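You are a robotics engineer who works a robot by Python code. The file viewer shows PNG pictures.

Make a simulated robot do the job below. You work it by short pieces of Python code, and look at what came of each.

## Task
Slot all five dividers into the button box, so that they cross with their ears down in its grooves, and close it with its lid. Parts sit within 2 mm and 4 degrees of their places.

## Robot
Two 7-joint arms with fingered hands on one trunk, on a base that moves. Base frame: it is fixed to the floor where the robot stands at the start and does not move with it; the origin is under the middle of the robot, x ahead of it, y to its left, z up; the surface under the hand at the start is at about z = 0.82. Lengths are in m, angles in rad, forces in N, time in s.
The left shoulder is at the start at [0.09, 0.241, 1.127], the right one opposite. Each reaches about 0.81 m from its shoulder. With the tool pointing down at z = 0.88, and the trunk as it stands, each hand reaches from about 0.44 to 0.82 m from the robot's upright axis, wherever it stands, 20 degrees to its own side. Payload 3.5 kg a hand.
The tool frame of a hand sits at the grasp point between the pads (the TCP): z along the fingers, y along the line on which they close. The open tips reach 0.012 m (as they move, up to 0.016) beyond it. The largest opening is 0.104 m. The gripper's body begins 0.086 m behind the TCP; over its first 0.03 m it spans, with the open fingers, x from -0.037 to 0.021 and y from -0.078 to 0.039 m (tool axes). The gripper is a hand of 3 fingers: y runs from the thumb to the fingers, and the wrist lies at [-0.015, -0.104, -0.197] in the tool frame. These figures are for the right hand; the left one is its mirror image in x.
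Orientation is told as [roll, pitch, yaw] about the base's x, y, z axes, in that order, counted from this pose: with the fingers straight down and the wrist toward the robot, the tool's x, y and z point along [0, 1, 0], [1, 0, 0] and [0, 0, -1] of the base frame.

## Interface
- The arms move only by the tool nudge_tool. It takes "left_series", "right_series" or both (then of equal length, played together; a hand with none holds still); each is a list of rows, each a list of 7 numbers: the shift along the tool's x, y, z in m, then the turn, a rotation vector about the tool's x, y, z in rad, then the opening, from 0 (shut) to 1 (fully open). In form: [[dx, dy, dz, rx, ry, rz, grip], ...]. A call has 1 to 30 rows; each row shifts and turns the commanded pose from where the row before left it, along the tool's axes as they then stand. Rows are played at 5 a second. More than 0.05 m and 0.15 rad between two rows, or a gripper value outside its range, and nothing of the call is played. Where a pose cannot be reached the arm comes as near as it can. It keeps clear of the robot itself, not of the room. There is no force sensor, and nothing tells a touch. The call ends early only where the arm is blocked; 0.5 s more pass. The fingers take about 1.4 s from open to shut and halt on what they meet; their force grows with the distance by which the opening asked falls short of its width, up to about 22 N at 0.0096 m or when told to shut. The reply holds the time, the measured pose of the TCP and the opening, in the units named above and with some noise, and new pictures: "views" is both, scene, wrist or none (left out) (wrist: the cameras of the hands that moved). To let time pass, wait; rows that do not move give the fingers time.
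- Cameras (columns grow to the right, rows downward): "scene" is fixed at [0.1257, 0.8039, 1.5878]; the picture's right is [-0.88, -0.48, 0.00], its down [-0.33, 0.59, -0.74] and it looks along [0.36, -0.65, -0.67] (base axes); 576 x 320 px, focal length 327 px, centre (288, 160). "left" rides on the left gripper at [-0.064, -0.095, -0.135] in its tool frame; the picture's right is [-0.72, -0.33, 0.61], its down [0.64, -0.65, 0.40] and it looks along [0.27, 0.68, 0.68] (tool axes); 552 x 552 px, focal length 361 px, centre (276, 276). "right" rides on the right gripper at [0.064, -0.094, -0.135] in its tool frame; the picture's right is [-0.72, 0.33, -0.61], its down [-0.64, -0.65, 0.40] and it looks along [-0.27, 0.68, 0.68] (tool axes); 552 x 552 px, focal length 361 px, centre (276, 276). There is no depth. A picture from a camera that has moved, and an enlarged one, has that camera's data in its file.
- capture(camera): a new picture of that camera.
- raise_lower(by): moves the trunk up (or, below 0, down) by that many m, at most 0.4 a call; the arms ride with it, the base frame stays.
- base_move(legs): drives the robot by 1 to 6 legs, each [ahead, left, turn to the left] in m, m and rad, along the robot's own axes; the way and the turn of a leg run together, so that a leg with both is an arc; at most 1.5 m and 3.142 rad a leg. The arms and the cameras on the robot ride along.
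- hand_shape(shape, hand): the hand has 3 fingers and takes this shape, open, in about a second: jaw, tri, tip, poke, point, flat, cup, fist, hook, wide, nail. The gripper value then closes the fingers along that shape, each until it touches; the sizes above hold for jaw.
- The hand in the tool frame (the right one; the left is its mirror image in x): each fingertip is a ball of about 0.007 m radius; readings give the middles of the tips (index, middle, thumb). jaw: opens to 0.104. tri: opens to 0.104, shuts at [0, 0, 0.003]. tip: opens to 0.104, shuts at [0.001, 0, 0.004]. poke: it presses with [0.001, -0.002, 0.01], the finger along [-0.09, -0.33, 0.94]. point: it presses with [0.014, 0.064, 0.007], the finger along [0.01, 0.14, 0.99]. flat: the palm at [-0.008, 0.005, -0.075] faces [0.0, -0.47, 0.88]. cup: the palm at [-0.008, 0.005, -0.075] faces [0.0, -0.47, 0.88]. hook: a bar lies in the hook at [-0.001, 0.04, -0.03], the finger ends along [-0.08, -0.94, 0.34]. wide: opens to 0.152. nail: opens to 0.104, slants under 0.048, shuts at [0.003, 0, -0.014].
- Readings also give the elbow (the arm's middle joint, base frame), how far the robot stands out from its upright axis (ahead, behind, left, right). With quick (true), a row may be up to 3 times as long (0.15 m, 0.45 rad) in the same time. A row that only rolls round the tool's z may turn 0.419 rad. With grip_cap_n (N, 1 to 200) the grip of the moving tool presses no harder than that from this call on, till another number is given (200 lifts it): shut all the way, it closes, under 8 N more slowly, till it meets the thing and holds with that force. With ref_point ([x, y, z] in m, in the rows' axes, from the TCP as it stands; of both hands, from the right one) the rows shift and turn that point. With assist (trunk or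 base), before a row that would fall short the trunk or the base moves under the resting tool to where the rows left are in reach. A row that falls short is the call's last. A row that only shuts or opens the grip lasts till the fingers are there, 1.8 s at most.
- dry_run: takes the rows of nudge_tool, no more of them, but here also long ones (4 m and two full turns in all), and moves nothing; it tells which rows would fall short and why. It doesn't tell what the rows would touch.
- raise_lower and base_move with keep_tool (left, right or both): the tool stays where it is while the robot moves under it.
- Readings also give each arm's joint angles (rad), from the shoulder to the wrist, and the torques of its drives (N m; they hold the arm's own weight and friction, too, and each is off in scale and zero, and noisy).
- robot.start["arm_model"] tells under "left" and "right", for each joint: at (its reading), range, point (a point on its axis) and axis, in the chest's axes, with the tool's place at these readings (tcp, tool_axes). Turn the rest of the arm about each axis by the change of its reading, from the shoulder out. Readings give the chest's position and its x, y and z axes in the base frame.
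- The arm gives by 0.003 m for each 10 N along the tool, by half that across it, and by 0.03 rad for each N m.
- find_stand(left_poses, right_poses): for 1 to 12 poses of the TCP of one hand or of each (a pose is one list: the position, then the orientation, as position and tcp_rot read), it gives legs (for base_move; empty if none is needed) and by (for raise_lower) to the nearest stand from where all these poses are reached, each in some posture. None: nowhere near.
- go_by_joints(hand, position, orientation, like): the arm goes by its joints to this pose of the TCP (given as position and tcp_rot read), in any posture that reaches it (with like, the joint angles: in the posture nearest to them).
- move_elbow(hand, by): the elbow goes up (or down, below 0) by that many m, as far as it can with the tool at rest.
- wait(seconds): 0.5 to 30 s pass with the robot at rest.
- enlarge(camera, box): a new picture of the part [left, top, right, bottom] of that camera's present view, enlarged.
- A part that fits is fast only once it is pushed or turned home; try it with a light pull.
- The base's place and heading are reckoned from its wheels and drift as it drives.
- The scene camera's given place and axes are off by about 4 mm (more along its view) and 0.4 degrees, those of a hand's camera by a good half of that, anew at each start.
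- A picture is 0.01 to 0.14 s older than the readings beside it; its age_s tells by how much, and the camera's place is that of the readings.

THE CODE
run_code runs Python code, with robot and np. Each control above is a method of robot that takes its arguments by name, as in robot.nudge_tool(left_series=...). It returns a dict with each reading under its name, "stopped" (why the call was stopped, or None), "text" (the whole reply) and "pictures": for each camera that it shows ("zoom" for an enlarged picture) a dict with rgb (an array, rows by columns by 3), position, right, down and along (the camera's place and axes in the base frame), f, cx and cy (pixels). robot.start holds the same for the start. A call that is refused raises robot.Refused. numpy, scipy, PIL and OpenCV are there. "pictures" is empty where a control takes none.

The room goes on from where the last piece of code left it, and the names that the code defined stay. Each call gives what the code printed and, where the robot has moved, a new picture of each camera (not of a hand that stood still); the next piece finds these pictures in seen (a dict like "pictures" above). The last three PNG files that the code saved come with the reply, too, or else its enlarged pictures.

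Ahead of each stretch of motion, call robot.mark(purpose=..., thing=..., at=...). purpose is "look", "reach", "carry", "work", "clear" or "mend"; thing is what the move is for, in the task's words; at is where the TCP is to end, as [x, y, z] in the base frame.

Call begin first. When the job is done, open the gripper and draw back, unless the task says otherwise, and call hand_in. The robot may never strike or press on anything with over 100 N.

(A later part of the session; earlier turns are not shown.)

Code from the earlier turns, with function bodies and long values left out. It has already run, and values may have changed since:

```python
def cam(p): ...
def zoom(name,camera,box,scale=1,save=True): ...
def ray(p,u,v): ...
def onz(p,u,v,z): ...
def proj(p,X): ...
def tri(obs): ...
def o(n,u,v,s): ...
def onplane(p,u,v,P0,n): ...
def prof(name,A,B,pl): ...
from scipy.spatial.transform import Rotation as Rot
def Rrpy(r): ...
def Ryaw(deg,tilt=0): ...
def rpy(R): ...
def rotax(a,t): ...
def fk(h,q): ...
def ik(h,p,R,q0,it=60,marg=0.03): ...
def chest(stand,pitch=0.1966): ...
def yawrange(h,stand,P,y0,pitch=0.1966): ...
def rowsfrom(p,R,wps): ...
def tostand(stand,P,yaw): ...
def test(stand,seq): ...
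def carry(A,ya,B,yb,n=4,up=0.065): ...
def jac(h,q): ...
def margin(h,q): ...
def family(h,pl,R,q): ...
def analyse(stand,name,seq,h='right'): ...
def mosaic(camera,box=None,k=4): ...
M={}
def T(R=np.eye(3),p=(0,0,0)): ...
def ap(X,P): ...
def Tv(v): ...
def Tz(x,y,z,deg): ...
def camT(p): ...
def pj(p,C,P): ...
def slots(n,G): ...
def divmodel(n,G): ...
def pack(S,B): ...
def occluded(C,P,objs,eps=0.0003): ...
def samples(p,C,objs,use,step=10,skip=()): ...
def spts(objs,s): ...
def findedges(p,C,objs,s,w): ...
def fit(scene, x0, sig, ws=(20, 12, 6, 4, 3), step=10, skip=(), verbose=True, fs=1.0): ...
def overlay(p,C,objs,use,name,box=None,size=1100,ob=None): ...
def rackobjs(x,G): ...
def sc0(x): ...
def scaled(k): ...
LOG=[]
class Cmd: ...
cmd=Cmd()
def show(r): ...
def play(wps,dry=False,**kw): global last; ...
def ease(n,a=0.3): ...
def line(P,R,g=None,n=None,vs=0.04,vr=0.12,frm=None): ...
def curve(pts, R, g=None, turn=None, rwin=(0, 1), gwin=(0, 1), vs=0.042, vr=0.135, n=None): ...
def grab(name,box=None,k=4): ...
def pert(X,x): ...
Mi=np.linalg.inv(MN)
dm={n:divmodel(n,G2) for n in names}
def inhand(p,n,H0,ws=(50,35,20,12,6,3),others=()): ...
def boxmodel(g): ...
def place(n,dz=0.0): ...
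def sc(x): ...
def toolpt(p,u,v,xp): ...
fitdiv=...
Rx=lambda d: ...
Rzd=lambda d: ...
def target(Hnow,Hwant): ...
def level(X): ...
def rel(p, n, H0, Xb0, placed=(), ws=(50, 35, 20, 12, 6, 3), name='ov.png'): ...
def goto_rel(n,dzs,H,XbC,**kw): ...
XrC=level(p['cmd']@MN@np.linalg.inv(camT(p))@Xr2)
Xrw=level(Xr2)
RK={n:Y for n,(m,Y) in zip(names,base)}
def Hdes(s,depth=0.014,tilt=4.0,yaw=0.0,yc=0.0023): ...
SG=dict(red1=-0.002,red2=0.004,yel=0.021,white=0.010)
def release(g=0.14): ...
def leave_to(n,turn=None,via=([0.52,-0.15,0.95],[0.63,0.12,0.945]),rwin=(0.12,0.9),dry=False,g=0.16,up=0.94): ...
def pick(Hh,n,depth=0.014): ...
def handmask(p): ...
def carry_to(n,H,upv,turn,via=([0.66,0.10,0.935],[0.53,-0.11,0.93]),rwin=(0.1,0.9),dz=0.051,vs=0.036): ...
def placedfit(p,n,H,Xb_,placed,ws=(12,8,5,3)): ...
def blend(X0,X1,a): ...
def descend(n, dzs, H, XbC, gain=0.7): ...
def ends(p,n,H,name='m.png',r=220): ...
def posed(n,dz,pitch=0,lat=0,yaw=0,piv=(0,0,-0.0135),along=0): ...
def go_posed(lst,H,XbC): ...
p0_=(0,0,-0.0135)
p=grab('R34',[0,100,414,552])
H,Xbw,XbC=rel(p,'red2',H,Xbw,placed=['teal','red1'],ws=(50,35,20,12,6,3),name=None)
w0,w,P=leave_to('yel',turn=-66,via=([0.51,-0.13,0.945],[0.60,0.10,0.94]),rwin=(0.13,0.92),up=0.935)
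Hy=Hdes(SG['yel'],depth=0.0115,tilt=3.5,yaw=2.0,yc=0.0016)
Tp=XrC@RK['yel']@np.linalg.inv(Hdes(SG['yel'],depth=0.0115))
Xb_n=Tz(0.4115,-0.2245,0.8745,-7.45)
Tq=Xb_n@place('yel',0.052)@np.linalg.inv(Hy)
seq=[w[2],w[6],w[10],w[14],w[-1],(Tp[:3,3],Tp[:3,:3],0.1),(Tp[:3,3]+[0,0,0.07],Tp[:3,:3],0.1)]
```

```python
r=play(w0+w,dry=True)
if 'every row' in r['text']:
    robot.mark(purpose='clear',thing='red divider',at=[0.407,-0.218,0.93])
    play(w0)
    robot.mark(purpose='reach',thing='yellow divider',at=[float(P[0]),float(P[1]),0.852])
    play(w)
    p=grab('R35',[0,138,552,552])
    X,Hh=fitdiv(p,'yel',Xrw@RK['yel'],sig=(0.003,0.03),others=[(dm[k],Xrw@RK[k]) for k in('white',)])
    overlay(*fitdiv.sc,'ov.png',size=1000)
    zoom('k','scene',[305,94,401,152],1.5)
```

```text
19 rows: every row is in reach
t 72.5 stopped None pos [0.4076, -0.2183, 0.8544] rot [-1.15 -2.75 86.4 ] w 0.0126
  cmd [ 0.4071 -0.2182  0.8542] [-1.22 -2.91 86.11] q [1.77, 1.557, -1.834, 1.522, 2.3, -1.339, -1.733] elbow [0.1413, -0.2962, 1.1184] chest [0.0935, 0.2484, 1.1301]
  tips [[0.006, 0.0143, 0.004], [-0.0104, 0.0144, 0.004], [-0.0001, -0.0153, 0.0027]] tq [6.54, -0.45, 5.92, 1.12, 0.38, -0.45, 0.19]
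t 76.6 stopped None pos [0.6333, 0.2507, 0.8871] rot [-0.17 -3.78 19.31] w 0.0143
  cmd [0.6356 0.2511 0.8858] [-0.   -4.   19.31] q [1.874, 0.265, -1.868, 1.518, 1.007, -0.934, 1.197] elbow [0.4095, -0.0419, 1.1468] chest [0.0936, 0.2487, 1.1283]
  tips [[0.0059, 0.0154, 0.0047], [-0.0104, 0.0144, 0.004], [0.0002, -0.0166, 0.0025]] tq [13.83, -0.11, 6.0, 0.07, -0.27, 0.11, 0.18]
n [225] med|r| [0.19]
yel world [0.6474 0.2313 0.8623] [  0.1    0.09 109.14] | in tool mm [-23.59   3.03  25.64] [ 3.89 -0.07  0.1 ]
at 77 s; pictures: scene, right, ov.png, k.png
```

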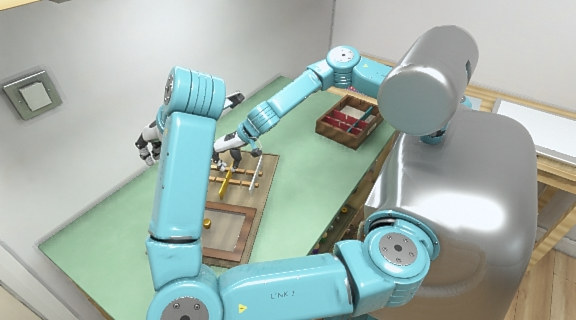

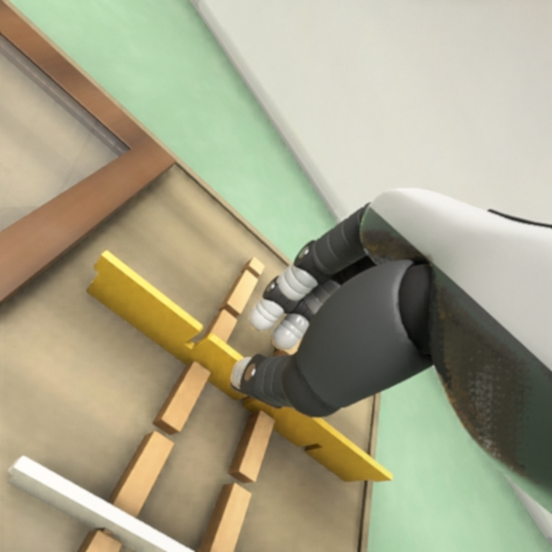

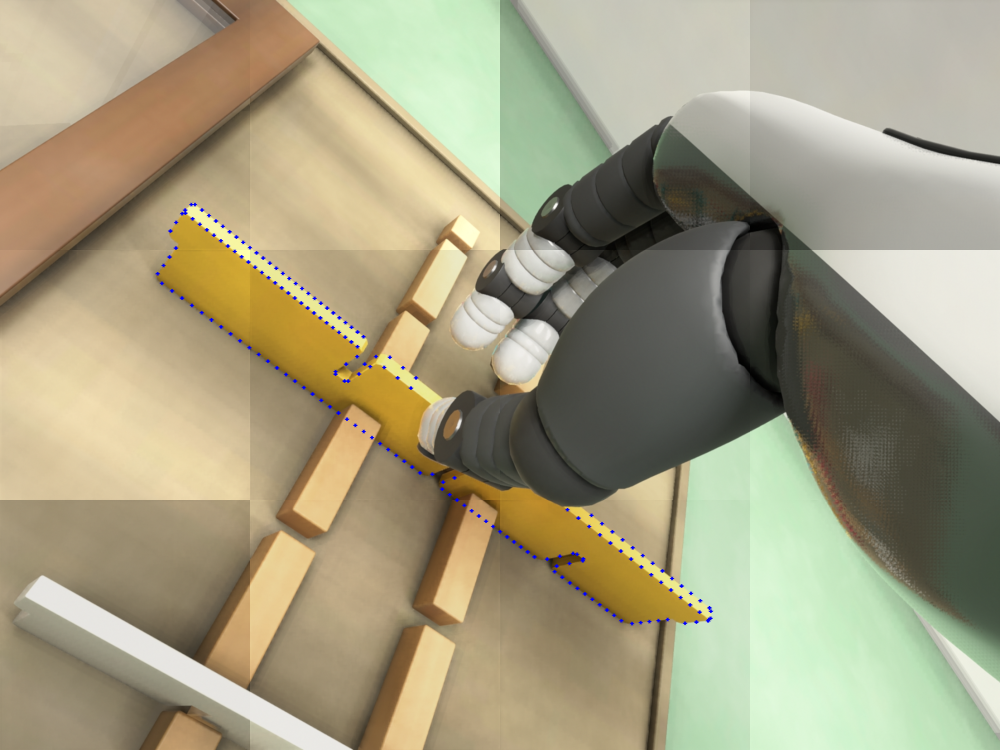

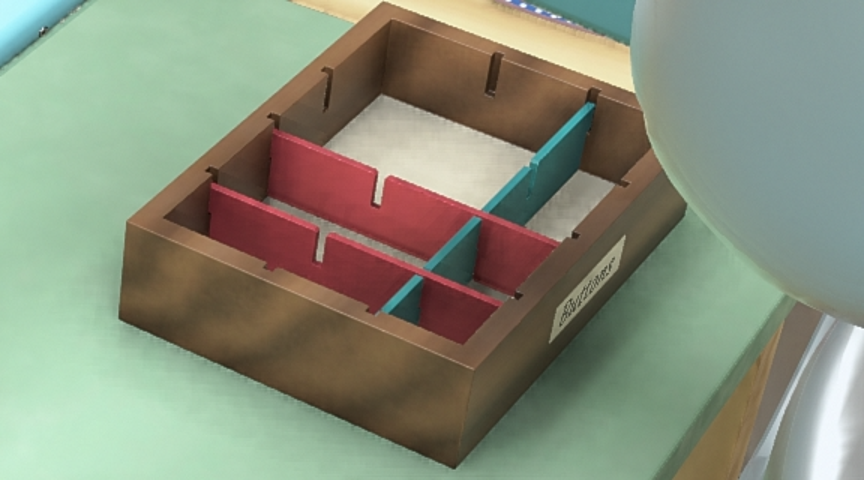

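```python
Hdes.__defaults__=(0.014,3.5,0.0,0.0016)
upv=pick(Hh,'yel',depth=0.011)
p=grab('R36',[0,100,552,514]);H=inhand(p,'yel',Hdes(SG['yel'],depth=0.012))
overlay(*inhand.sc,'ov.png',size=900);
```

```text
t 78.9 stopped None pos [0.6374, 0.2532, 0.8522] rot [-0.17 -3.78 19.31] w 0.0
  cmd [0.6377 0.2544 0.8528] [-0.07 -3.61 19.21] q [1.803, 0.237, -1.901, 1.466, 0.935, -0.887, 1.23] elbow [0.4125, -0.0385, 1.1266] chest [0.0916, 0.248, 1.131]
  tips [[0.0062, 0.0071, 0.0047], [-0.0111, 0.0076, 0.0042], [0.0, -0.007, 0.0026]] tq [13.96, -0.61, 5.59, 0.43, -0.35, 0.05, 0.24]
n [218] med|r| [0.4]
yel in tool: pos mm [-25.5    3.59  -8.1 ] rot deg [ 5.66 -0.09 -0.27] sd [0.05 0.09 0.12] [0.12 0.07 0.05]
at 79 s; pictures: scene, right, ov.png
```

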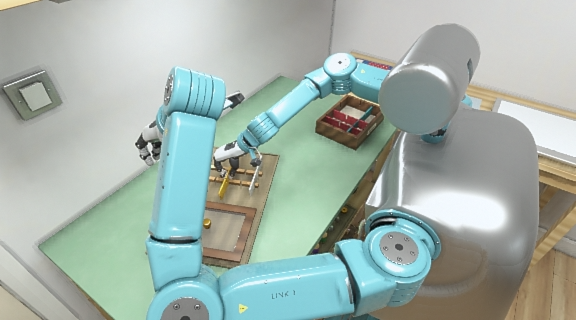

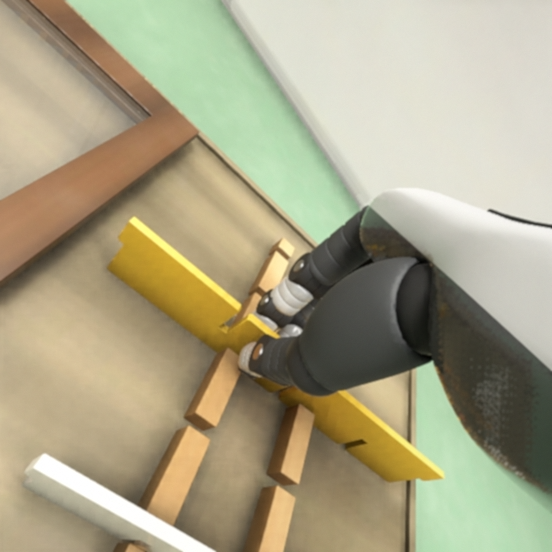

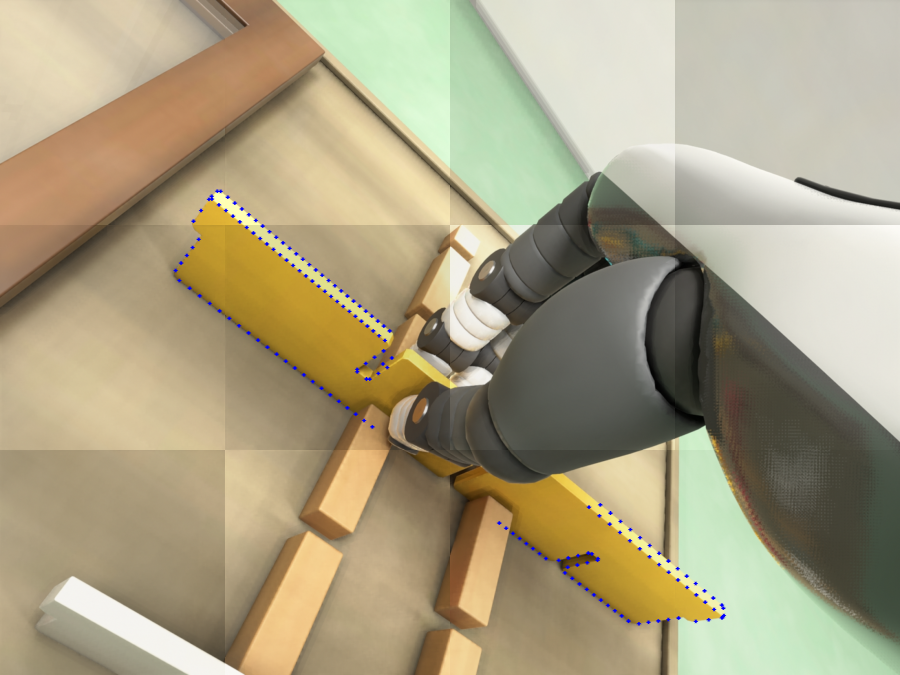

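```python
robot.mark(purpose='carry',thing='yellow divider',at=[0.428,-0.253,0.858])
upv=(cmd.R@H[:3,:3])[:,2];upv=upv*0.6+np.array([0,0,0.4])
play([(cmd.p+upv*d,cmd.R,cmd.g) for d in(0.004,0.010)])
p=grab('R37',[0,100,552,514]);H=inhand(p,'yel',H)
Hp=Hdes(SG['yel'],depth=0.0118,tilt=4.5,yaw=1.5,yc=0.002)
XbC=Xb_n
w,P=carry_to('yel',Hp,upv,155,via=([0.61,0.10,0.935],[0.53,-0.16,0.93]),dz=0.055,rwin=(0.1,0.92))
w=w[1:]
print(np.array([[*x[0],*np.degrees(rpy(x[1]))] for x in w]))
r=play(w+[(P-[0,0,0.056],w[-1][1],cmd.g)],dry=True)
overlay(*inhand.sc,'ov.png',size=600);
```

```text
t 79.9 stopped None pos [0.6366, 0.2537, 0.863] rot [-0.06 -3.78 19.31] w 0.0
  cmd [0.6379 0.2545 0.8628] [-0.07 -3.61 19.21] q [1.82, 0.243, -1.888, 1.477, 0.956, -0.901, 1.218] elbow [0.4134, -0.0386, 1.1336] chest [0.0916, 0.248, 1.131]
  tips [[0.0049, 0.0074, 0.0042], [-0.0111, 0.0076, 0.0042], [-0.0006, -0.0074, 0.0031]] tq [14.21, 0.09, 6.36, 0.88, -0.21, -0.01, 0.19]
n [224] med|r| [0.38]
yel in tool: pos mm [-26.11   3.28  -7.85] rot deg [ 4.63  1.29 -0.19] sd [0.05 0.1  0.12] [0.11 0.07 0.05]
[[  0.6381   0.2546   0.8748  -0.0706  -3.6096  19.2103]
 [  0.6383   0.2547   0.8833  -0.0706  -3.6096  19.2103]
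 [  0.6384   0.2547   0.9004  -0.0706  -3.6096  19.2103]
 [  0.6382   0.253    0.9259  -0.0706  -3.6096  19.2103]
 [  0.634    0.2302   0.9383  -0.0684  -3.6374  24.036 ]
 [  0.6295   0.206    0.9406  -0.065   -3.6805  31.5354]
 [  0.625    0.1816   0.9402  -0.0616  -3.7236  39.0349]
 [  0.6203   0.1573   0.9387  -0.0582  -3.7667  46.5344]
 [  0.615    0.1331   0.9375  -0.0548  -3.8099  54.0339]
 [  0.6092   0.109    0.9364  -0.0513  -3.853   61.5334]
 [  0.6031   0.0849   0.9355  -0.0479  -3.8961  69.0329]
 [  0.5966   0.061    0.9347  -0.0445  -3.9392  76.5323]
 [  0.5899   0.0371   0.934   -0.0411  -3.9824  84.0318]
 [  0.583    0.0133   0.9334  -0.0377  -4.0255  91.5313]
 [  0.5759  -0.0105   0.9329  -0.0342  -4.0686  99.0308]
 [  0.5687  -0.0342   0.9324  -0.0308  -4.1117 106.5302]
 [  0.561   -0.0578   0.932   -0.0274  -4.1549 114.0297]
 [  0.5526  -0.0812   0.9317  -0.024   -4.198  121.5291]
 [  0.5435  -0.1042   0.9314  -0.0206  -4.2411 129.0286]
 [  0.5333  -0.1269   0.9313  -0.0171  -4.2842 136.5281]
 [  0.522   -0.1489   0.9313  -0.0137  -4.3274 144.0275]
 [  0.5092  -0.1702   0.9314  -0.0103  -4.3705 151.527 ]
 [  0.4945  -0.1901   0.9318  -0.0069  -4.4136 159.0264]
 [  0.4774  -0.208    0.9326  -0.0034  -4.4567 166.5259]
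 [  0.4598  -0.2241   0.9324  -0.0001  -4.4982 173.7291]
 [  0.4412  -0.241    0.9289   0.      -4.5    174.05  ]
 [  0.4303  -0.251    0.9208   0.      -4.5    174.05  ]
 [  0.4282  -0.2528   0.913    0.      -4.5    174.05  ]]
29 rows: every row is in reach
at 80 s; pictures: scene, right, ov.png
```

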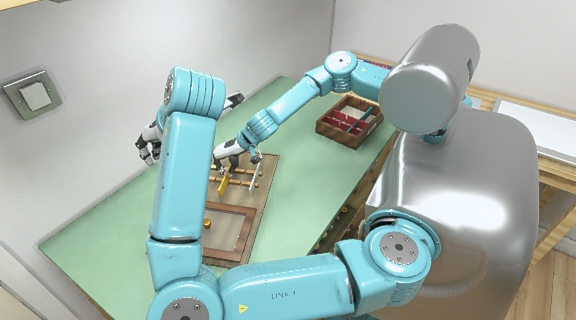

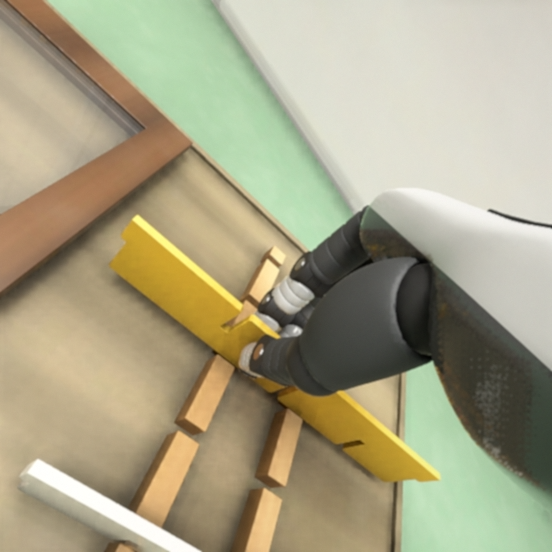

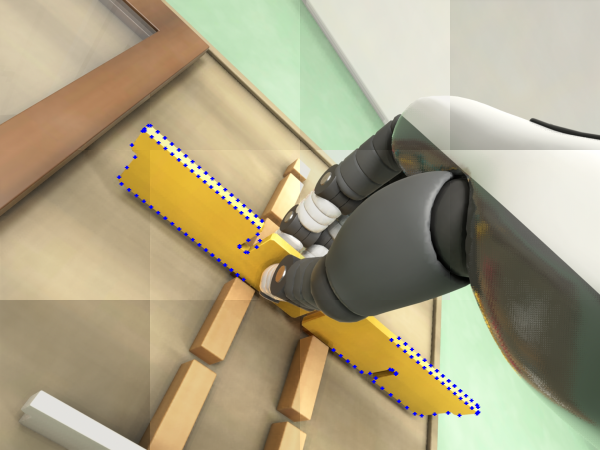

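```python
c=np.array([0,0.002,0.0035])
Hp=T(np.eye(3),c)@T(Rot.from_euler('y',1.5,degrees=True).as_matrix())@T(np.eye(3),-c)@Hdes(SG['yel'],depth=0.0118,tilt=4.5,yaw=1.5,yc=0.002)
w,P=carry_to('yel',Hp,upv,155,via=([0.61,0.10,0.94],[0.53,-0.16,0.935]),dz=0.057,rwin=(0.1,0.92))
w=w[1:]
r=play(w+[(P-[0,0,0.058],w[-1][1],cmd.g)],dry=True)
if 'every row' in r['text']:
    play(w)
    p=grab('R38');H,Xbw,XbC=rel(p,'yel',Hp,Xbw,placed=['teal','red1','red2'],ws=(70,50,35,20,12,6,3))
```

```text
29 rows: every row is in reach
t 85.9 stopped None pos [0.4282, -0.2527, 0.9165] rot [ -1.32  -4.35 174.01] w 0.0
  cmd [ 0.4282 -0.2529  0.915 ] [ -1.5   -4.5  174.05] q [2.138, 1.042, -2.274, 1.211, 2.026, -2.0, -2.976] elbow [0.2755, -0.2405, 1.1757] chest [0.0915, 0.2478, 1.1315]
  tips [[0.0059, 0.0072, 0.004], [-0.0111, 0.0076, 0.0042], [-0.0006, -0.0074, 0.0031]] tq [10.71, -5.45, 4.16, -0.32, 0.06, -0.9, 0.2]
n [606] med|r| [0.46]
yel in tool [-26.72   3.94  -9.21] [ 4.95  3.29 -1.56] box [ 0.4087 -0.2224  0.8756] [-0.03 -0.19 -7.49]
  err vs seat: mm [-0.63  3.34 58.31] deg [ 0.39 -1.93  2.97] ear A [ 0.03 -2.12 54.68] ear B [-0.38  9.01 61.96] bottom [ 0.56  3.61 58.33]
at 86 s; pictures: scene, right, ov.png
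```

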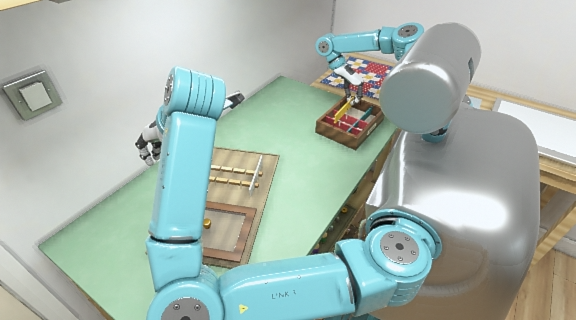

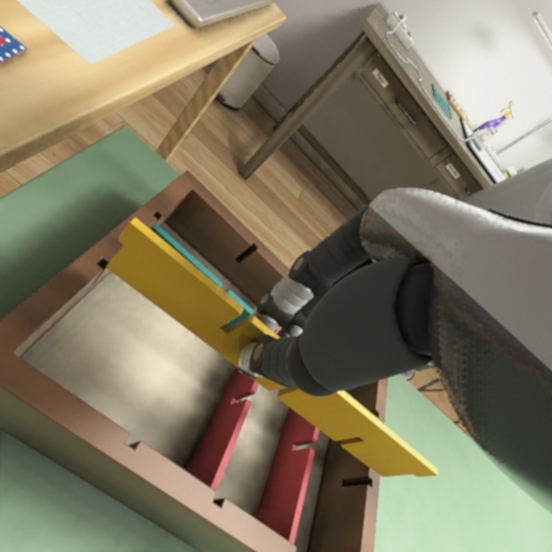

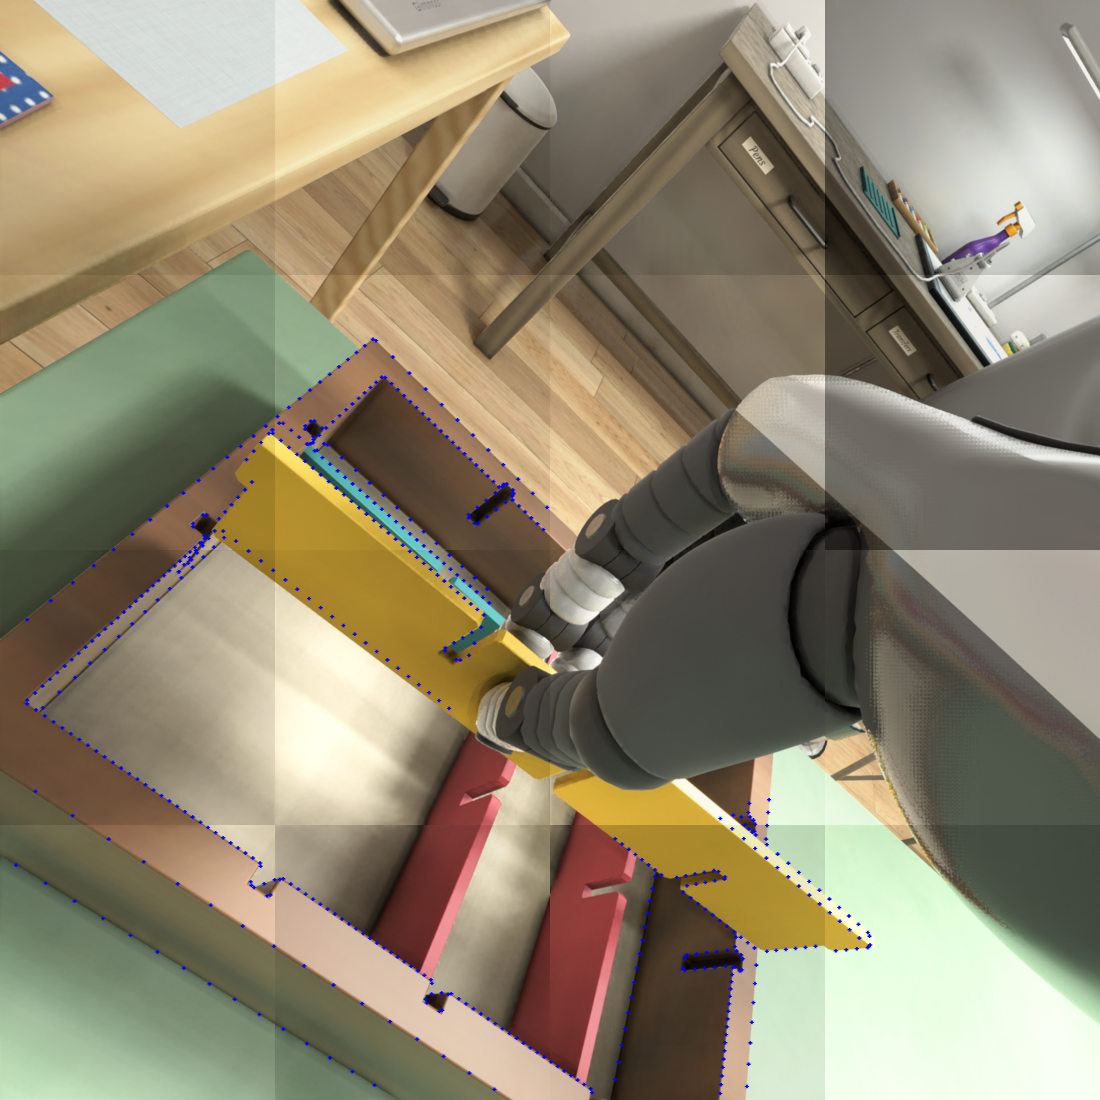

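```python
def score(rs): return float(sum((np.abs(r)<0.8).sum() for r in rs))
def inhand_ms(p,n,H0,pitches=(-2,0,2),yaws=(-2,0,2)):
    C=camT(p);Tl=C@Mi;best=None;c=np.array([0,0.002,0.0035])
    for a in pitches:
        for b in yaws:
            Hs=T(np.eye(3),c)@T(Rot.from_euler('yz',[a,b],degrees=True).as_matrix())@T(np.eye(3),-c)@H0
            sc=lambda x:[(p,C,[(dm[n],Tl@pert(Hs,x))],[0])]
            x=fit(sc,[0]*6,[0.002]*3+[0.03]*3,ws=(20,12,6,3),verbose=False);s=score(fit.rs)
            if best is None or s>best[0]: best=(s,pert(Hs,x),len(fit.rs[0]))
    print('inliers',best[0],'of',best[2]);return best[1]
p=M['R38'];H=inhand_ms(p,'yel',Hp)
H,Xbw,XbC=rel(p,'yel',H,Xbw,placed=['teal','red1','red2'],ws=(8,5,3),name=None)
placedfit(p,'yel',H,Xbw,['teal','red1','red2'])
overlay(p,camT(p),placedfit.sc[2],[0,1,2,3,4],'ov.png',box=[0,600,1900,2208],size=1200);
```

```text
inliers 198.0 of 217
n [679] med|r| [0.33]
yel in tool [-26.28   3.42  -7.62] [ 3.8   1.95 -1.63] box [ 0.4087 -0.2224  0.8756] [-0.03 -0.18 -7.49]
  err vs seat: mm [-0.23  3.74 56.68] deg [-0.78 -0.61  3.  ] ear A [ 0.07 -2.07 55.57] ear B [-0.23  9.2  57.79] bottom [ 0.16  3.27 56.68]
n [275] med|r| [0.35]
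  placed teal [-0.07 -0.09 -0.07] [ 0.27 -0.04  0.05] sd [0.35 0.35 0.37]
  placed red1 [-0.47  0.05  0.03] [-0.16  0.07 -0.06] sd [0.25 0.32 0.37]
  placed red2 [-0.47  0.21 -0.33] [-0.12 -0.06 -0.08] sd [0.3  0.25 0.43]
at 86 s; pictures: ov.png
```

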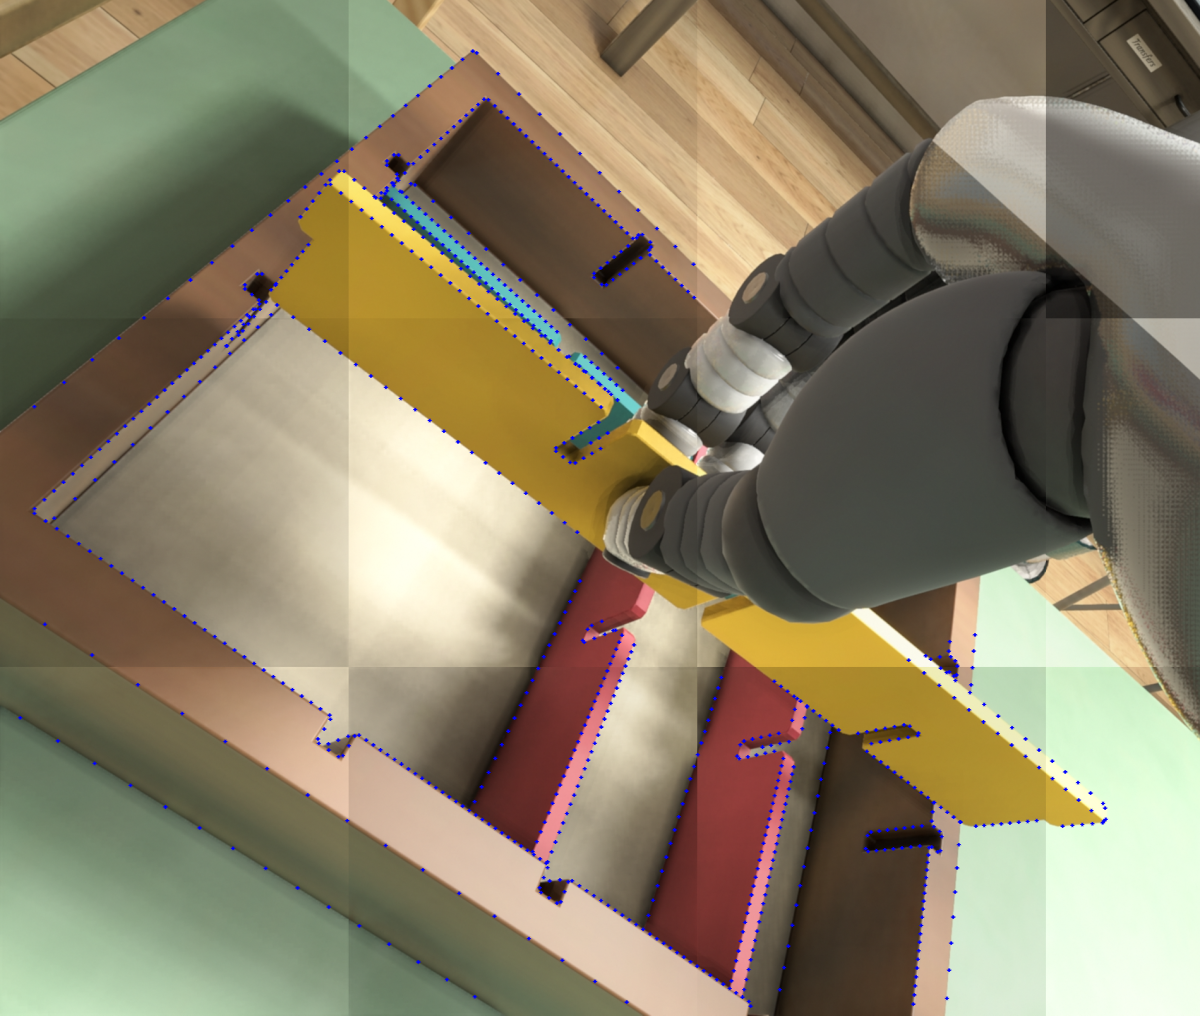

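```python
def wp(lst): 
    return [((XbC@D@np.linalg.inv(H))[:3,3],(XbC@D@np.linalg.inv(H))[:3,:3],cmd.g) for D in lst]
r=play(wp([place('yel',dz) for dz in(0.054,0.049,0.043,0.0385,0.03,0.02,0.01,-0.002)]),dry=True)
if 'every row' in r['text']:
    goto_rel('yel',[0.054,0.049,0.043,0.0385],H,XbC)
    p=grab('R39',[0,100,552,552]);H,Xbw,XbC=rel(p,'yel',H,Xbw,placed=['teal','red1','red2'],ws=(20,12,6,3),name=None)
    overlay(p,camT(p),rel.sc[2],[0,1],'ov.png',box=[0,200,1900,1900],size=1100)
```

```text
8 rows: every row is in reach
t 87.2 stopped None pos [0.4222, -0.2523, 0.8977] rot [ -2.29  -3.9  171.26] w 0.0
  cmd [ 0.4233 -0.2525  0.8965] [ -2.12  -3.73 171.09] q [2.101, 1.075, -2.264, 1.222, 2.039, -1.955, -2.95] elbow [0.2737, -0.2472, 1.1619] chest [0.0915, 0.2478, 1.1315]
  tips [[0.0059, 0.0072, 0.004], [-0.0111, 0.0076, 0.0042], [-0.0006, -0.0074, 0.0031]] tq [10.49, -5.45, 4.14, -0.45, 0.11, -0.93, 0.2]
n [670] med|r| [0.37]
yel in tool [-26.32   3.42  -7.56] [ 3.81  2.07 -1.6 ] box [ 0.4092 -0.2224  0.8755] [ 0.15 -0.22 -7.47]
  err vs seat: mm [ 0.95 -1.32 38.45] deg [-0.31  0.18  0.24] ear A [ 0.91 -1.85 38.8 ] ear B [ 0.91 -0.94 38.1 ] bottom [ 0.84 -1.51 38.45]
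at 87 s; pictures: scene, right, ov.png
```

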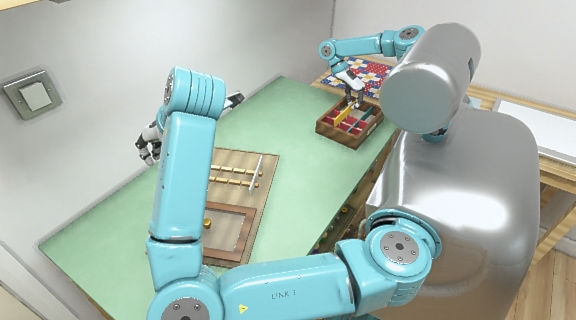

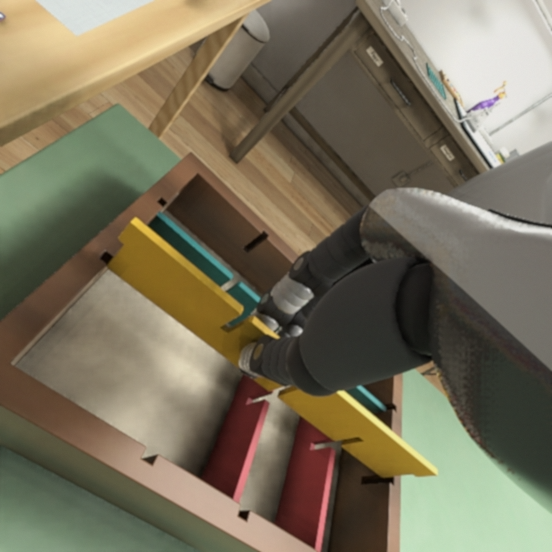

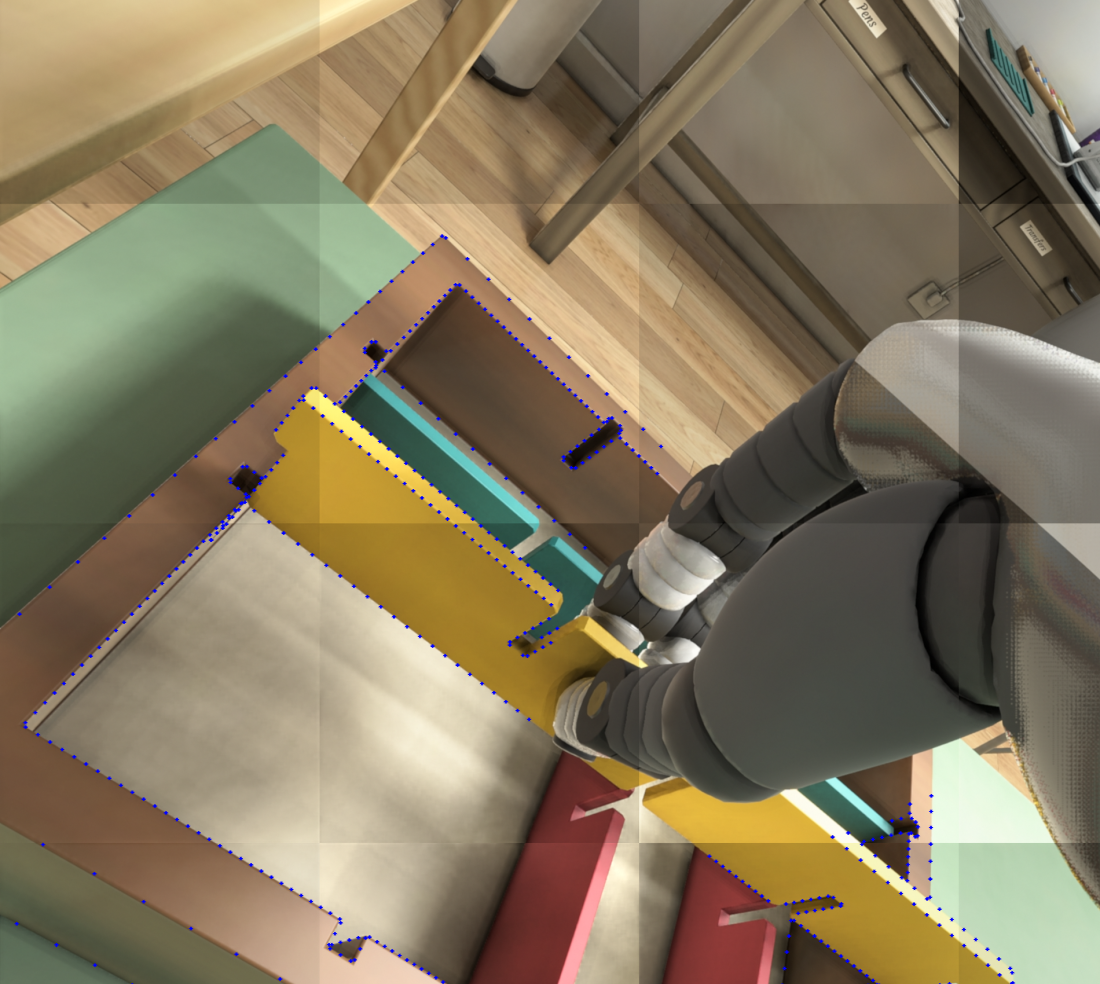

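```python
descend('yel',[0.0375,0.034,0.029,0.0255,0.0238],H,XbC,0.75)
p=grab('R40',[0,100,552,552]);H,Xbw,XbC=rel(p,'yel',H,Xbw,placed=['teal','red1','red2'],ws=(20,12,6,3),name=None);ends(p,'yel',H,r=170)
```

```text
t 88.4 stopped None pos [0.4246, -0.2516, 0.8827] rot [ -1.89  -3.55 170.86] w 0.0
  cmd [ 0.4244 -0.252   0.882 ] [ -1.99  -3.5  170.9 ] q [2.061, 1.065, -2.258, 1.208, 2.037, -1.92, -2.95] elbow [0.2749, -0.2459, 1.1602] chest [0.0915, 0.2477, 1.1315]
  tips [[0.0059, 0.0072, 0.004], [-0.0111, 0.0076, 0.0042], [-0.0006, -0.0074, 0.0031]] tq [10.18, -4.23, 4.16, 0.04, 0.03, -0.89, 0.24]
n [697] med|r| [0.4]
yel in tool [-26.28   3.4   -7.64] [ 3.76  2.   -1.67] box [ 0.4075 -0.2222  0.8763] [ 0.1  -0.21 -7.5 ]
  err vs seat: mm [ 0.66  0.95 24.21] deg [-0.04 -0.21 -0.15] ear A [ 0.71  1.22 23.82] ear B [ 0.7   0.67 24.6 ] bottom [ 0.78  0.93 24.21]
at 88 s; pictures: scene, right, m.png
```

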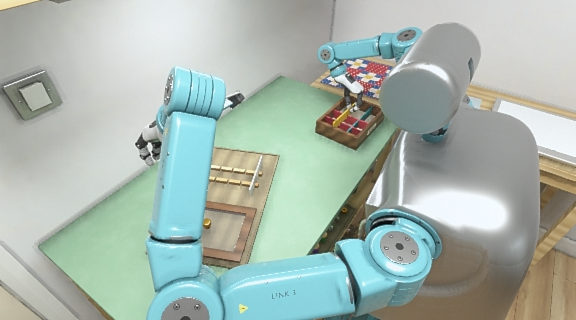

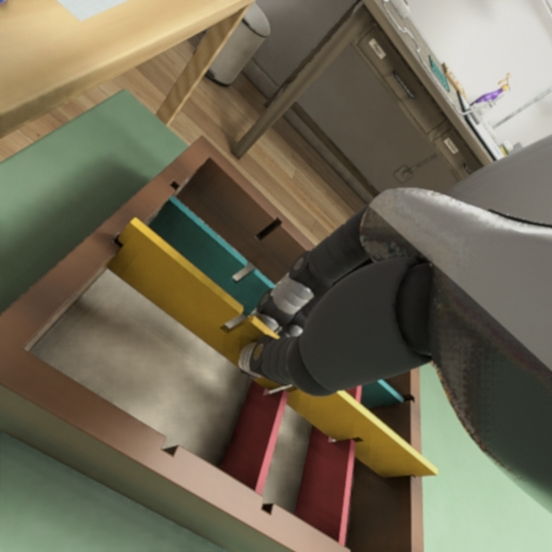

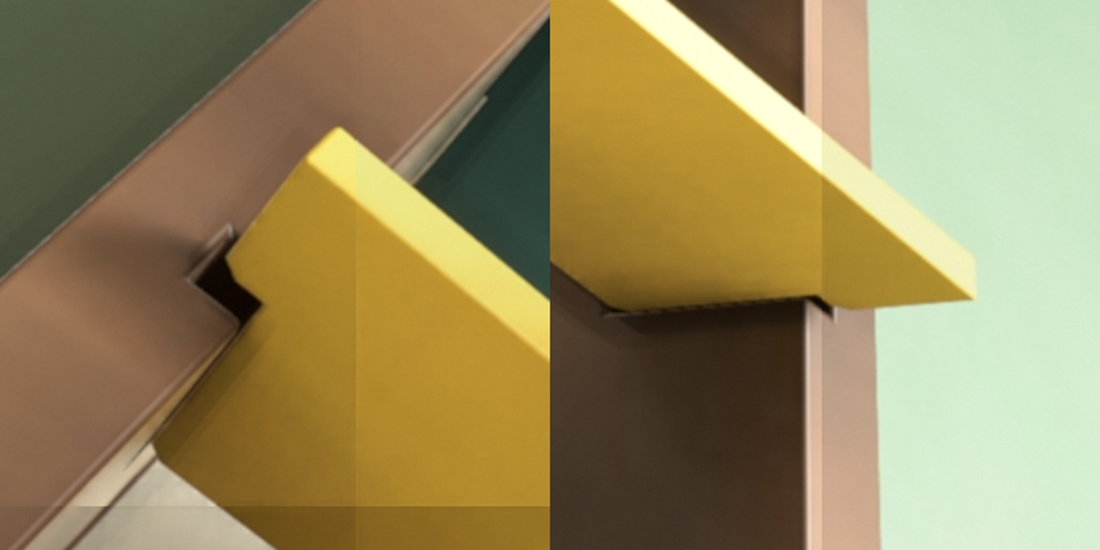

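```python
Cc=np.mean([l[2]['chest position'] for l in LOG],0);CRm=np.mean([np.array(l[2]['chest axes']).T for l in LOG],0);U,_,Vt=np.linalg.svd(CRm);CRm=U@Vt
pq=None;pc_=None
for i,(cp,cR,r) in enumerate(LOG):
    q=np.array(r['right_joint angles']);p_,R_,_,_=fk('right',q);pw=Cc+CRm@p_
    if i>=6 and cp[1]<-0.1: print(i,'t',r['clock'],'dcmd',((cp-pc_)*1000).round(1),'fk-cmd',((pw-cp)*1000).round(2),np.degrees(Rot.from_matrix(CRm@R_@cR.T).as_rotvec()).round(2),'dq',((q-pq)*1000).round(0).astype(int))
    pq=q;pc_=cp
for k in['R38','R39','R40']:
    p=M[k];print(k,((camT(p)@Mi)[:3,3]-p['cmd'][:3,3])*1000,p['age_s'] if 'age_s' in p else '')
```

```text
7 t 24.0 dcmd [-227.3 -182.3   56.8] fk-cmd [ 1.46 -0.04  3.26] [-0.    0.11  0.2 ] dq [ -40 1232 -396  452  364  829   93]
8 t 25.5 dcmd [ -1.3   0.5 -28.5] fk-cmd [ 0.42 -0.6   2.29] [-0.15 -0.15  0.14] dq [ 108  -75 -152   -7 -199  -42  113]
9 t 26.6 dcmd [ 0.9  0.7 -5.2] fk-cmd [0.98 0.24 1.86] [ 0.24 -0.04  0.31] dq [ -2 -19  -7 -10  -5  -2   7]
10 t 27.9 dcmd [-0.6 -0.2 -7.5] fk-cmd [ 0.5  -0.92  2.05] [ 0.08 -0.22  0.15] dq [ 40 -17 -49   5 -78 -28  40]
11 t 29.2 dcmd [  0.1   0.2 -11.7] fk-cmd [ 1.02 -2.    2.97] [-0.29 -0.26  0.16] dq [ 18 -26 -42 -19 -42   5  23]
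12 t 30.6 dcmd [0. 0. 0.] fk-cmd [ 1.21 -1.34  2.43] [-0.22 -0.25  0.21] dq [ 0 -2 -1  0 -2  0  2]
15 t 42.8 dcmd [-308.2 -418.1   55. ] fk-cmd [0.31 0.35 1.43] [-0.06  0.05 -0.11] dq [  644  1264 -1079  1645   513  -958  2400]
16 t 43.9 dcmd [ -1.9  -2.  -10.6] fk-cmd [ 0.93 -0.38  1.82] [-0.07 -0.13  0.05] dq [ 16  35 -45  30 -56  56 -40]
17 t 45.2 dcmd [ -0.4   0.3 -15.6] fk-cmd [ 0.79 -0.53  2.08] [-0.11 -0.2   0.13] dq [-42  -9 -11  -9 -29  28  21]
18 t 46.4 dcmd [ -0.3  -0.2 -10.1] fk-cmd [ 0.88 -0.11  2.38] [ 0.25 -0.07 -0.13] dq [-27  -5  -2 -15  -7  21   9]
19 t 47.6 dcmd [-1.  -0.4 -2.2] fk-cmd [ 1.3  -0.66  2.71] [-0.01  0.11  0.09] dq [-12  12  -8  41 -60  -4  48]
20 t 48.8 dcmd [-0.7  0.2  6.6] fk-cmd [ 0.35 -0.49  1.25] [-0.02  0.14  0.08] dq [  0  33  -4  77 -80 -17  79]
21 t 49.6 dcmd [1.1 0.1 3. ] fk-cmd [0.86 0.27 0.91] [ 0.02 -0.09  0.1 ] dq [  0   5   5  14 -16  -4  16]
22 t 50.8 dcmd [-0.  -0.3 -5.6] fk-cmd [ 1.69  0.76 -1.03] [-0.05 -0.01  0.22] dq [ -2 -19 -10 -43  37  26 -35]
23 t 51.8 dcmd [-0.5 -0.4 -5.4] fk-cmd [ 1.79  0.29 -1.44] [-0.12  0.05 -0.19] dq [-20  -2  -5   0 -21   7  28]
24 t 53.0 dcmd [  0.1   0.1 -11.5] fk-cmd [ 0.2   0.41 -0.89] [ 0.04 -0.03  0.21] dq [-27  -1  -9  -7 -23  25   0]
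25 t 54.2 dcmd [0. 0. 0.] fk-cmd [-0.08  0.42 -0.92] [ 0.07 -0.05  0.16] dq [0 1 0 1 0 0 1]
28 t 65.7 dcmd [-196.1 -438.3   57.3] fk-cmd [-0.45 -0.28  3.88] [-0.17 -0.03  0.03] dq [    7  1230   240  -154  1418  -583 -2967]
29 t 66.9 dcmd [ -1.3   3.4 -14.3] fk-cmd [-0.19  0.27  2.49] [-0.08  0.2   0.18] dq [-35  -6 -20   4  14  33 -79]
30 t 68.0 dcmd [  0.1  -0.3 -14.2] fk-cmd [-0.5   0.97  1.99] [0.08 0.23 0.25] dq [-30  -7 -20  -7   9  38 -33]
31 t 69.1 dcmd [ 0.2 -0.3 -4.5] fk-cmd [-0.48  0.68  1.61] [-0.11  0.08  0.37] dq [-10   0  -5   0   0  16 -14]
32 t 70.1 dcmd [-0.2 -0.  -5.9] fk-cmd [-0.64  1.27  1.49] [ 0.07 -0.09  0.39] dq [-14  -4  -9  -7  12  14 -19]
33 t 71.1 dcmd [  0.4  -0.3 -13.8] fk-cmd [0.54 0.29 3.41] [0.01 0.07 0.22] dq [-26 -19 -14 -23   9  23 -24]
34 t 72.5 dcmd [0. 0. 0.] fk-cmd [ 0.38 -0.22  2.21] [-0.14  0.04  0.23] dq [-2  0 -1  0 -2  3 -2]
38 t 85.9 dcmd [-209.7 -507.4   52.1] fk-cmd [ 1.08  1.05 -0.38] [-0.12 -0.13 -0.03] dq [  318   799  -386  -266  1070 -1099 -4194]
39 t 87.2 dcmd [ -4.9   0.4 -18.4] fk-cmd [-0.72  0.02 -0.43] [0.2  0.18 0.15] dq [-37  33  10  11  13  45  26]
40 t 88.4 dcmd [  1.1   0.5 -14.6] fk-cmd [ 0.3  -0.21 -0.02] [-0.01  0.15 -0.08] dq [-40 -10   6 -14  -2  35   0]
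R38 [1.8851 1.7689 0.9173] 
R39 [1.0204 0.8129 0.5838] 
R40 [0.3408 0.5586 1.8714]
at 88 s; pictures: none, as the robot has not moved
```

```python
descend('yel',[0.0236,0.0229],H,XbC,0.6)
p=grab('R41',[0,100,552,552]);H,Xbw,XbC=rel(p,'yel',H,Xbw,placed=['teal','red1','red2'],ws=(20,12,6,3),name=None);ends(p,'yel',H,r=170)
```

```text
t 88.9 stopped None pos [0.4243, -0.2511, 0.8825] rot [ -1.89  -3.55 170.86] w 0.0
  cmd [ 0.4239 -0.2515  0.8806] [ -2.11  -3.48 171.  ] q [2.059, 1.066, -2.257, 1.213, 2.037, -1.916, -2.944] elbow [0.2757, -0.2434, 1.1566] chest [0.0915, 0.2477, 1.1315]
  tips [[0.0059, 0.0072, 0.004], [-0.0111, 0.0076, 0.0042], [-0.0006, -0.0074, 0.0031]] tq [10.53, -3.39, 4.35, -0.3, 0.09, -0.93, 0.23]
n [708] med|r| [0.35]
yel in tool [-26.31   3.49  -7.53] [ 3.8   1.95 -1.62] box [ 0.4081 -0.2233  0.8753] [ 0.04 -0.23 -7.55]
  err vs seat: mm [-0.28  0.32 22.96] deg [ 0.02 -0.13 -0.22] ear A [-0.25  0.73 22.71] ear B [-0.25 -0.09 23.21] bottom [-0.2   0.33 22.96]
at 89 s; pictures: scene, m.png
```

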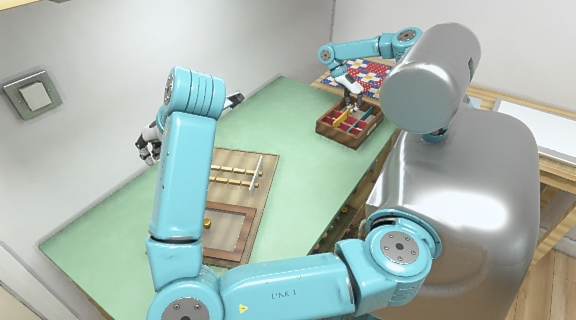

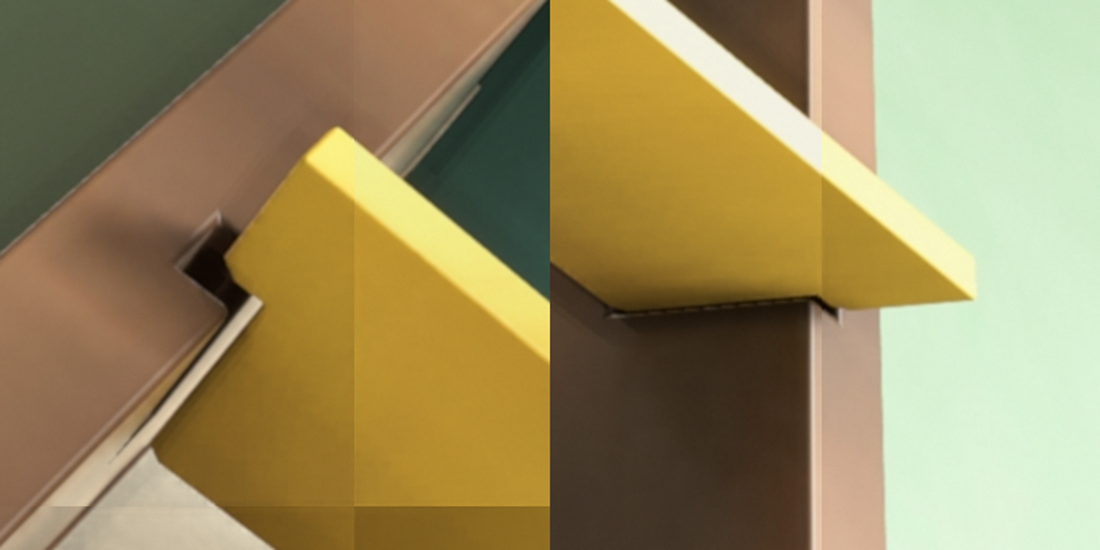

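```python
go_posed([posed('yel',dz,-0.1,0.00005,0.02,p0_,-0.0001) for dz in(0.0226,0.0216,0.0195)],H,XbC)
p=grab('R42',[0,100,552,552]);H,Xbw,XbC=rel(p,'yel',H,Xbw,placed=['teal','red1','red2'],ws=(30,20,12,6,3),name=None);ends(p,'yel',H,r=170)
```

```text
[[  0.4238  -0.2516   0.8802  -2.1449  -3.4979 171.2397]
 [  0.4238  -0.2516   0.8792  -2.1449  -3.4979 171.2397]
 [  0.4238  -0.2516   0.8771  -2.1449  -3.4979 171.2397]]
t 89.9 stopped None pos [0.4239, -0.251, 0.877] rot [ -1.83  -3.5  171.31] w 0.0
  cmd [ 0.4238 -0.2516  0.8771] [ -2.14  -3.5  171.24] q [2.051, 1.068, -2.257, 1.216, 2.03, -1.908, -2.951] elbow [0.2732, -0.2474, 1.1589] chest [0.0915, 0.2478, 1.1315]
  tips [[0.0059, 0.0072, 0.004], [-0.0105, 0.0073, 0.0045], [-0.0009, -0.0066, 0.0034]] tq [10.31, -3.95, 4.12, -0.47, 0.04, -0.98, 0.18]
n [685] med|r| [0.38]
yel in tool [-26.13   3.14  -7.24] [ 3.68  2.82 -1.35] box [ 0.4077 -0.2217  0.8766] [ 0.11 -0.18 -7.55]
  err vs seat: mm [ 0.41 -0.32 18.67] deg [-0.09 -1.    0.03] ear A [ 0.67 -0.4  16.8 ] ear B [ 0.63 -0.29 20.54] bottom [ 1.03 -0.37 18.67]
at 90 s; pictures: scene, right, m.png
```

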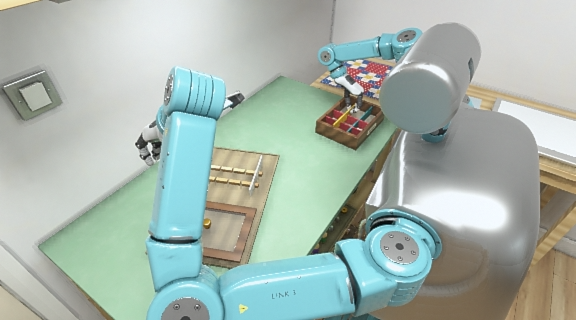

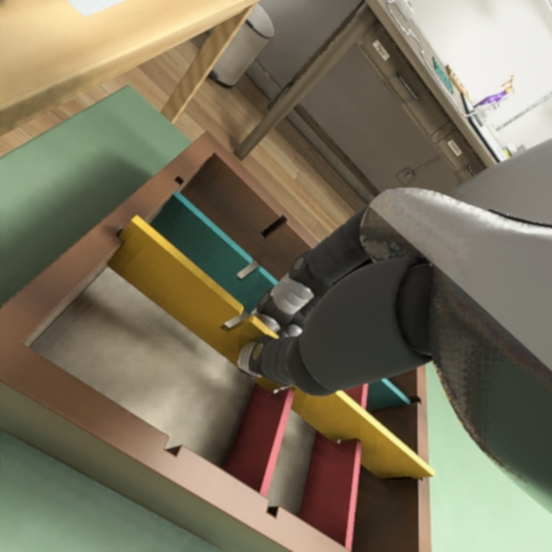

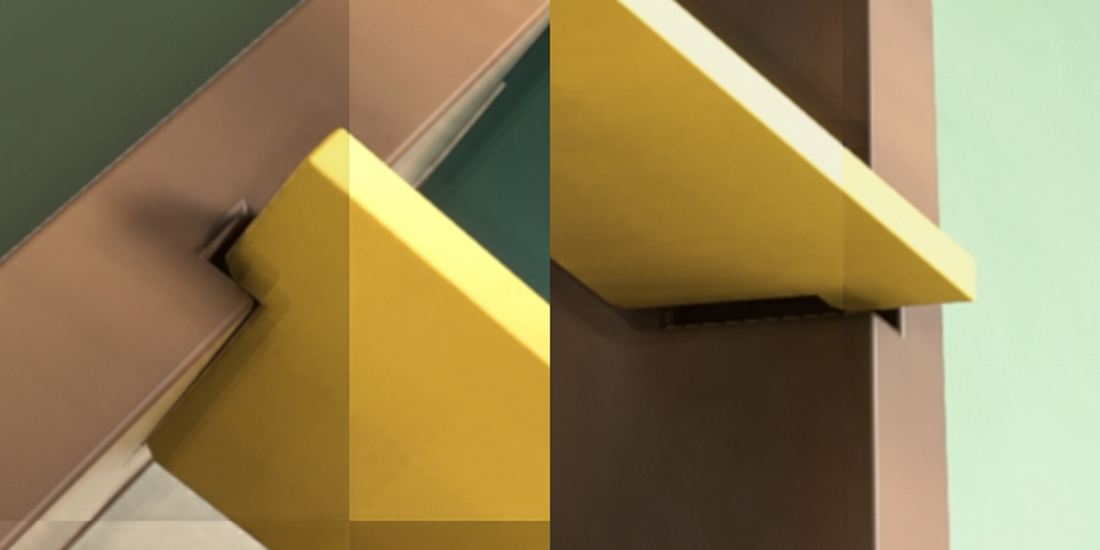

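```python
go_posed([posed('yel',0.0188,-0.9,0.0,0.02,p0_,0.0001),posed('yel',0.018,-0.7,0.0,0.02,p0_,0.0001),posed('yel',0.0165,-0.5,0.0,0.02,p0_,0.0001)],H,XbC)
p=grab('R43',[0,100,552,552]);H,Xbw,XbC=rel(p,'yel',H,Xbw,placed=['teal','red1','red2'],ws=(30,20,12,6,3),name=None);ends(p,'yel',H,r=170)
```

```text
[[  0.4242  -0.2511   0.8772  -2.2434  -3.4149 171.2377]
 [  0.4242  -0.2511   0.8763  -2.4437  -3.4194 171.2506]
 [  0.4242  -0.2511   0.8747  -2.644   -3.4239 171.2635]]
t 90.8 stopped None pos [0.4224, -0.2507, 0.8764] rot [ -2.64  -3.55 171.26] w 0.0
  cmd [ 0.4242 -0.2511  0.8747] [ -2.64  -3.42 171.26] q [2.044, 1.07, -2.25, 1.213, 2.035, -1.904, -2.96] elbow [0.2741, -0.2476, 1.1545] chest [0.0915, 0.2478, 1.1315]
  tips [[0.0059, 0.0072, 0.004], [-0.0105, 0.0073, 0.0045], [-0.0009, -0.0066, 0.0034]] tq [10.42, -4.61, 4.12, -0.11, 0.06, -0.85, 0.29]
n [684] med|r| [0.33]
yel in tool [-26.08   3.19  -7.13] [ 3.62  2.75 -1.27] box [ 0.408  -0.2222  0.8758] [ 0.09 -0.12 -7.37]
  err vs seat: mm [-0.45 -0.31 17.06] deg [-0.06 -0.24 -0.05] ear A [-0.39 -0.22 16.61] ear B [-0.39 -0.42 17.51] bottom [-0.3  -0.35 17.06]
at 91 s; pictures: scene, m.png
```

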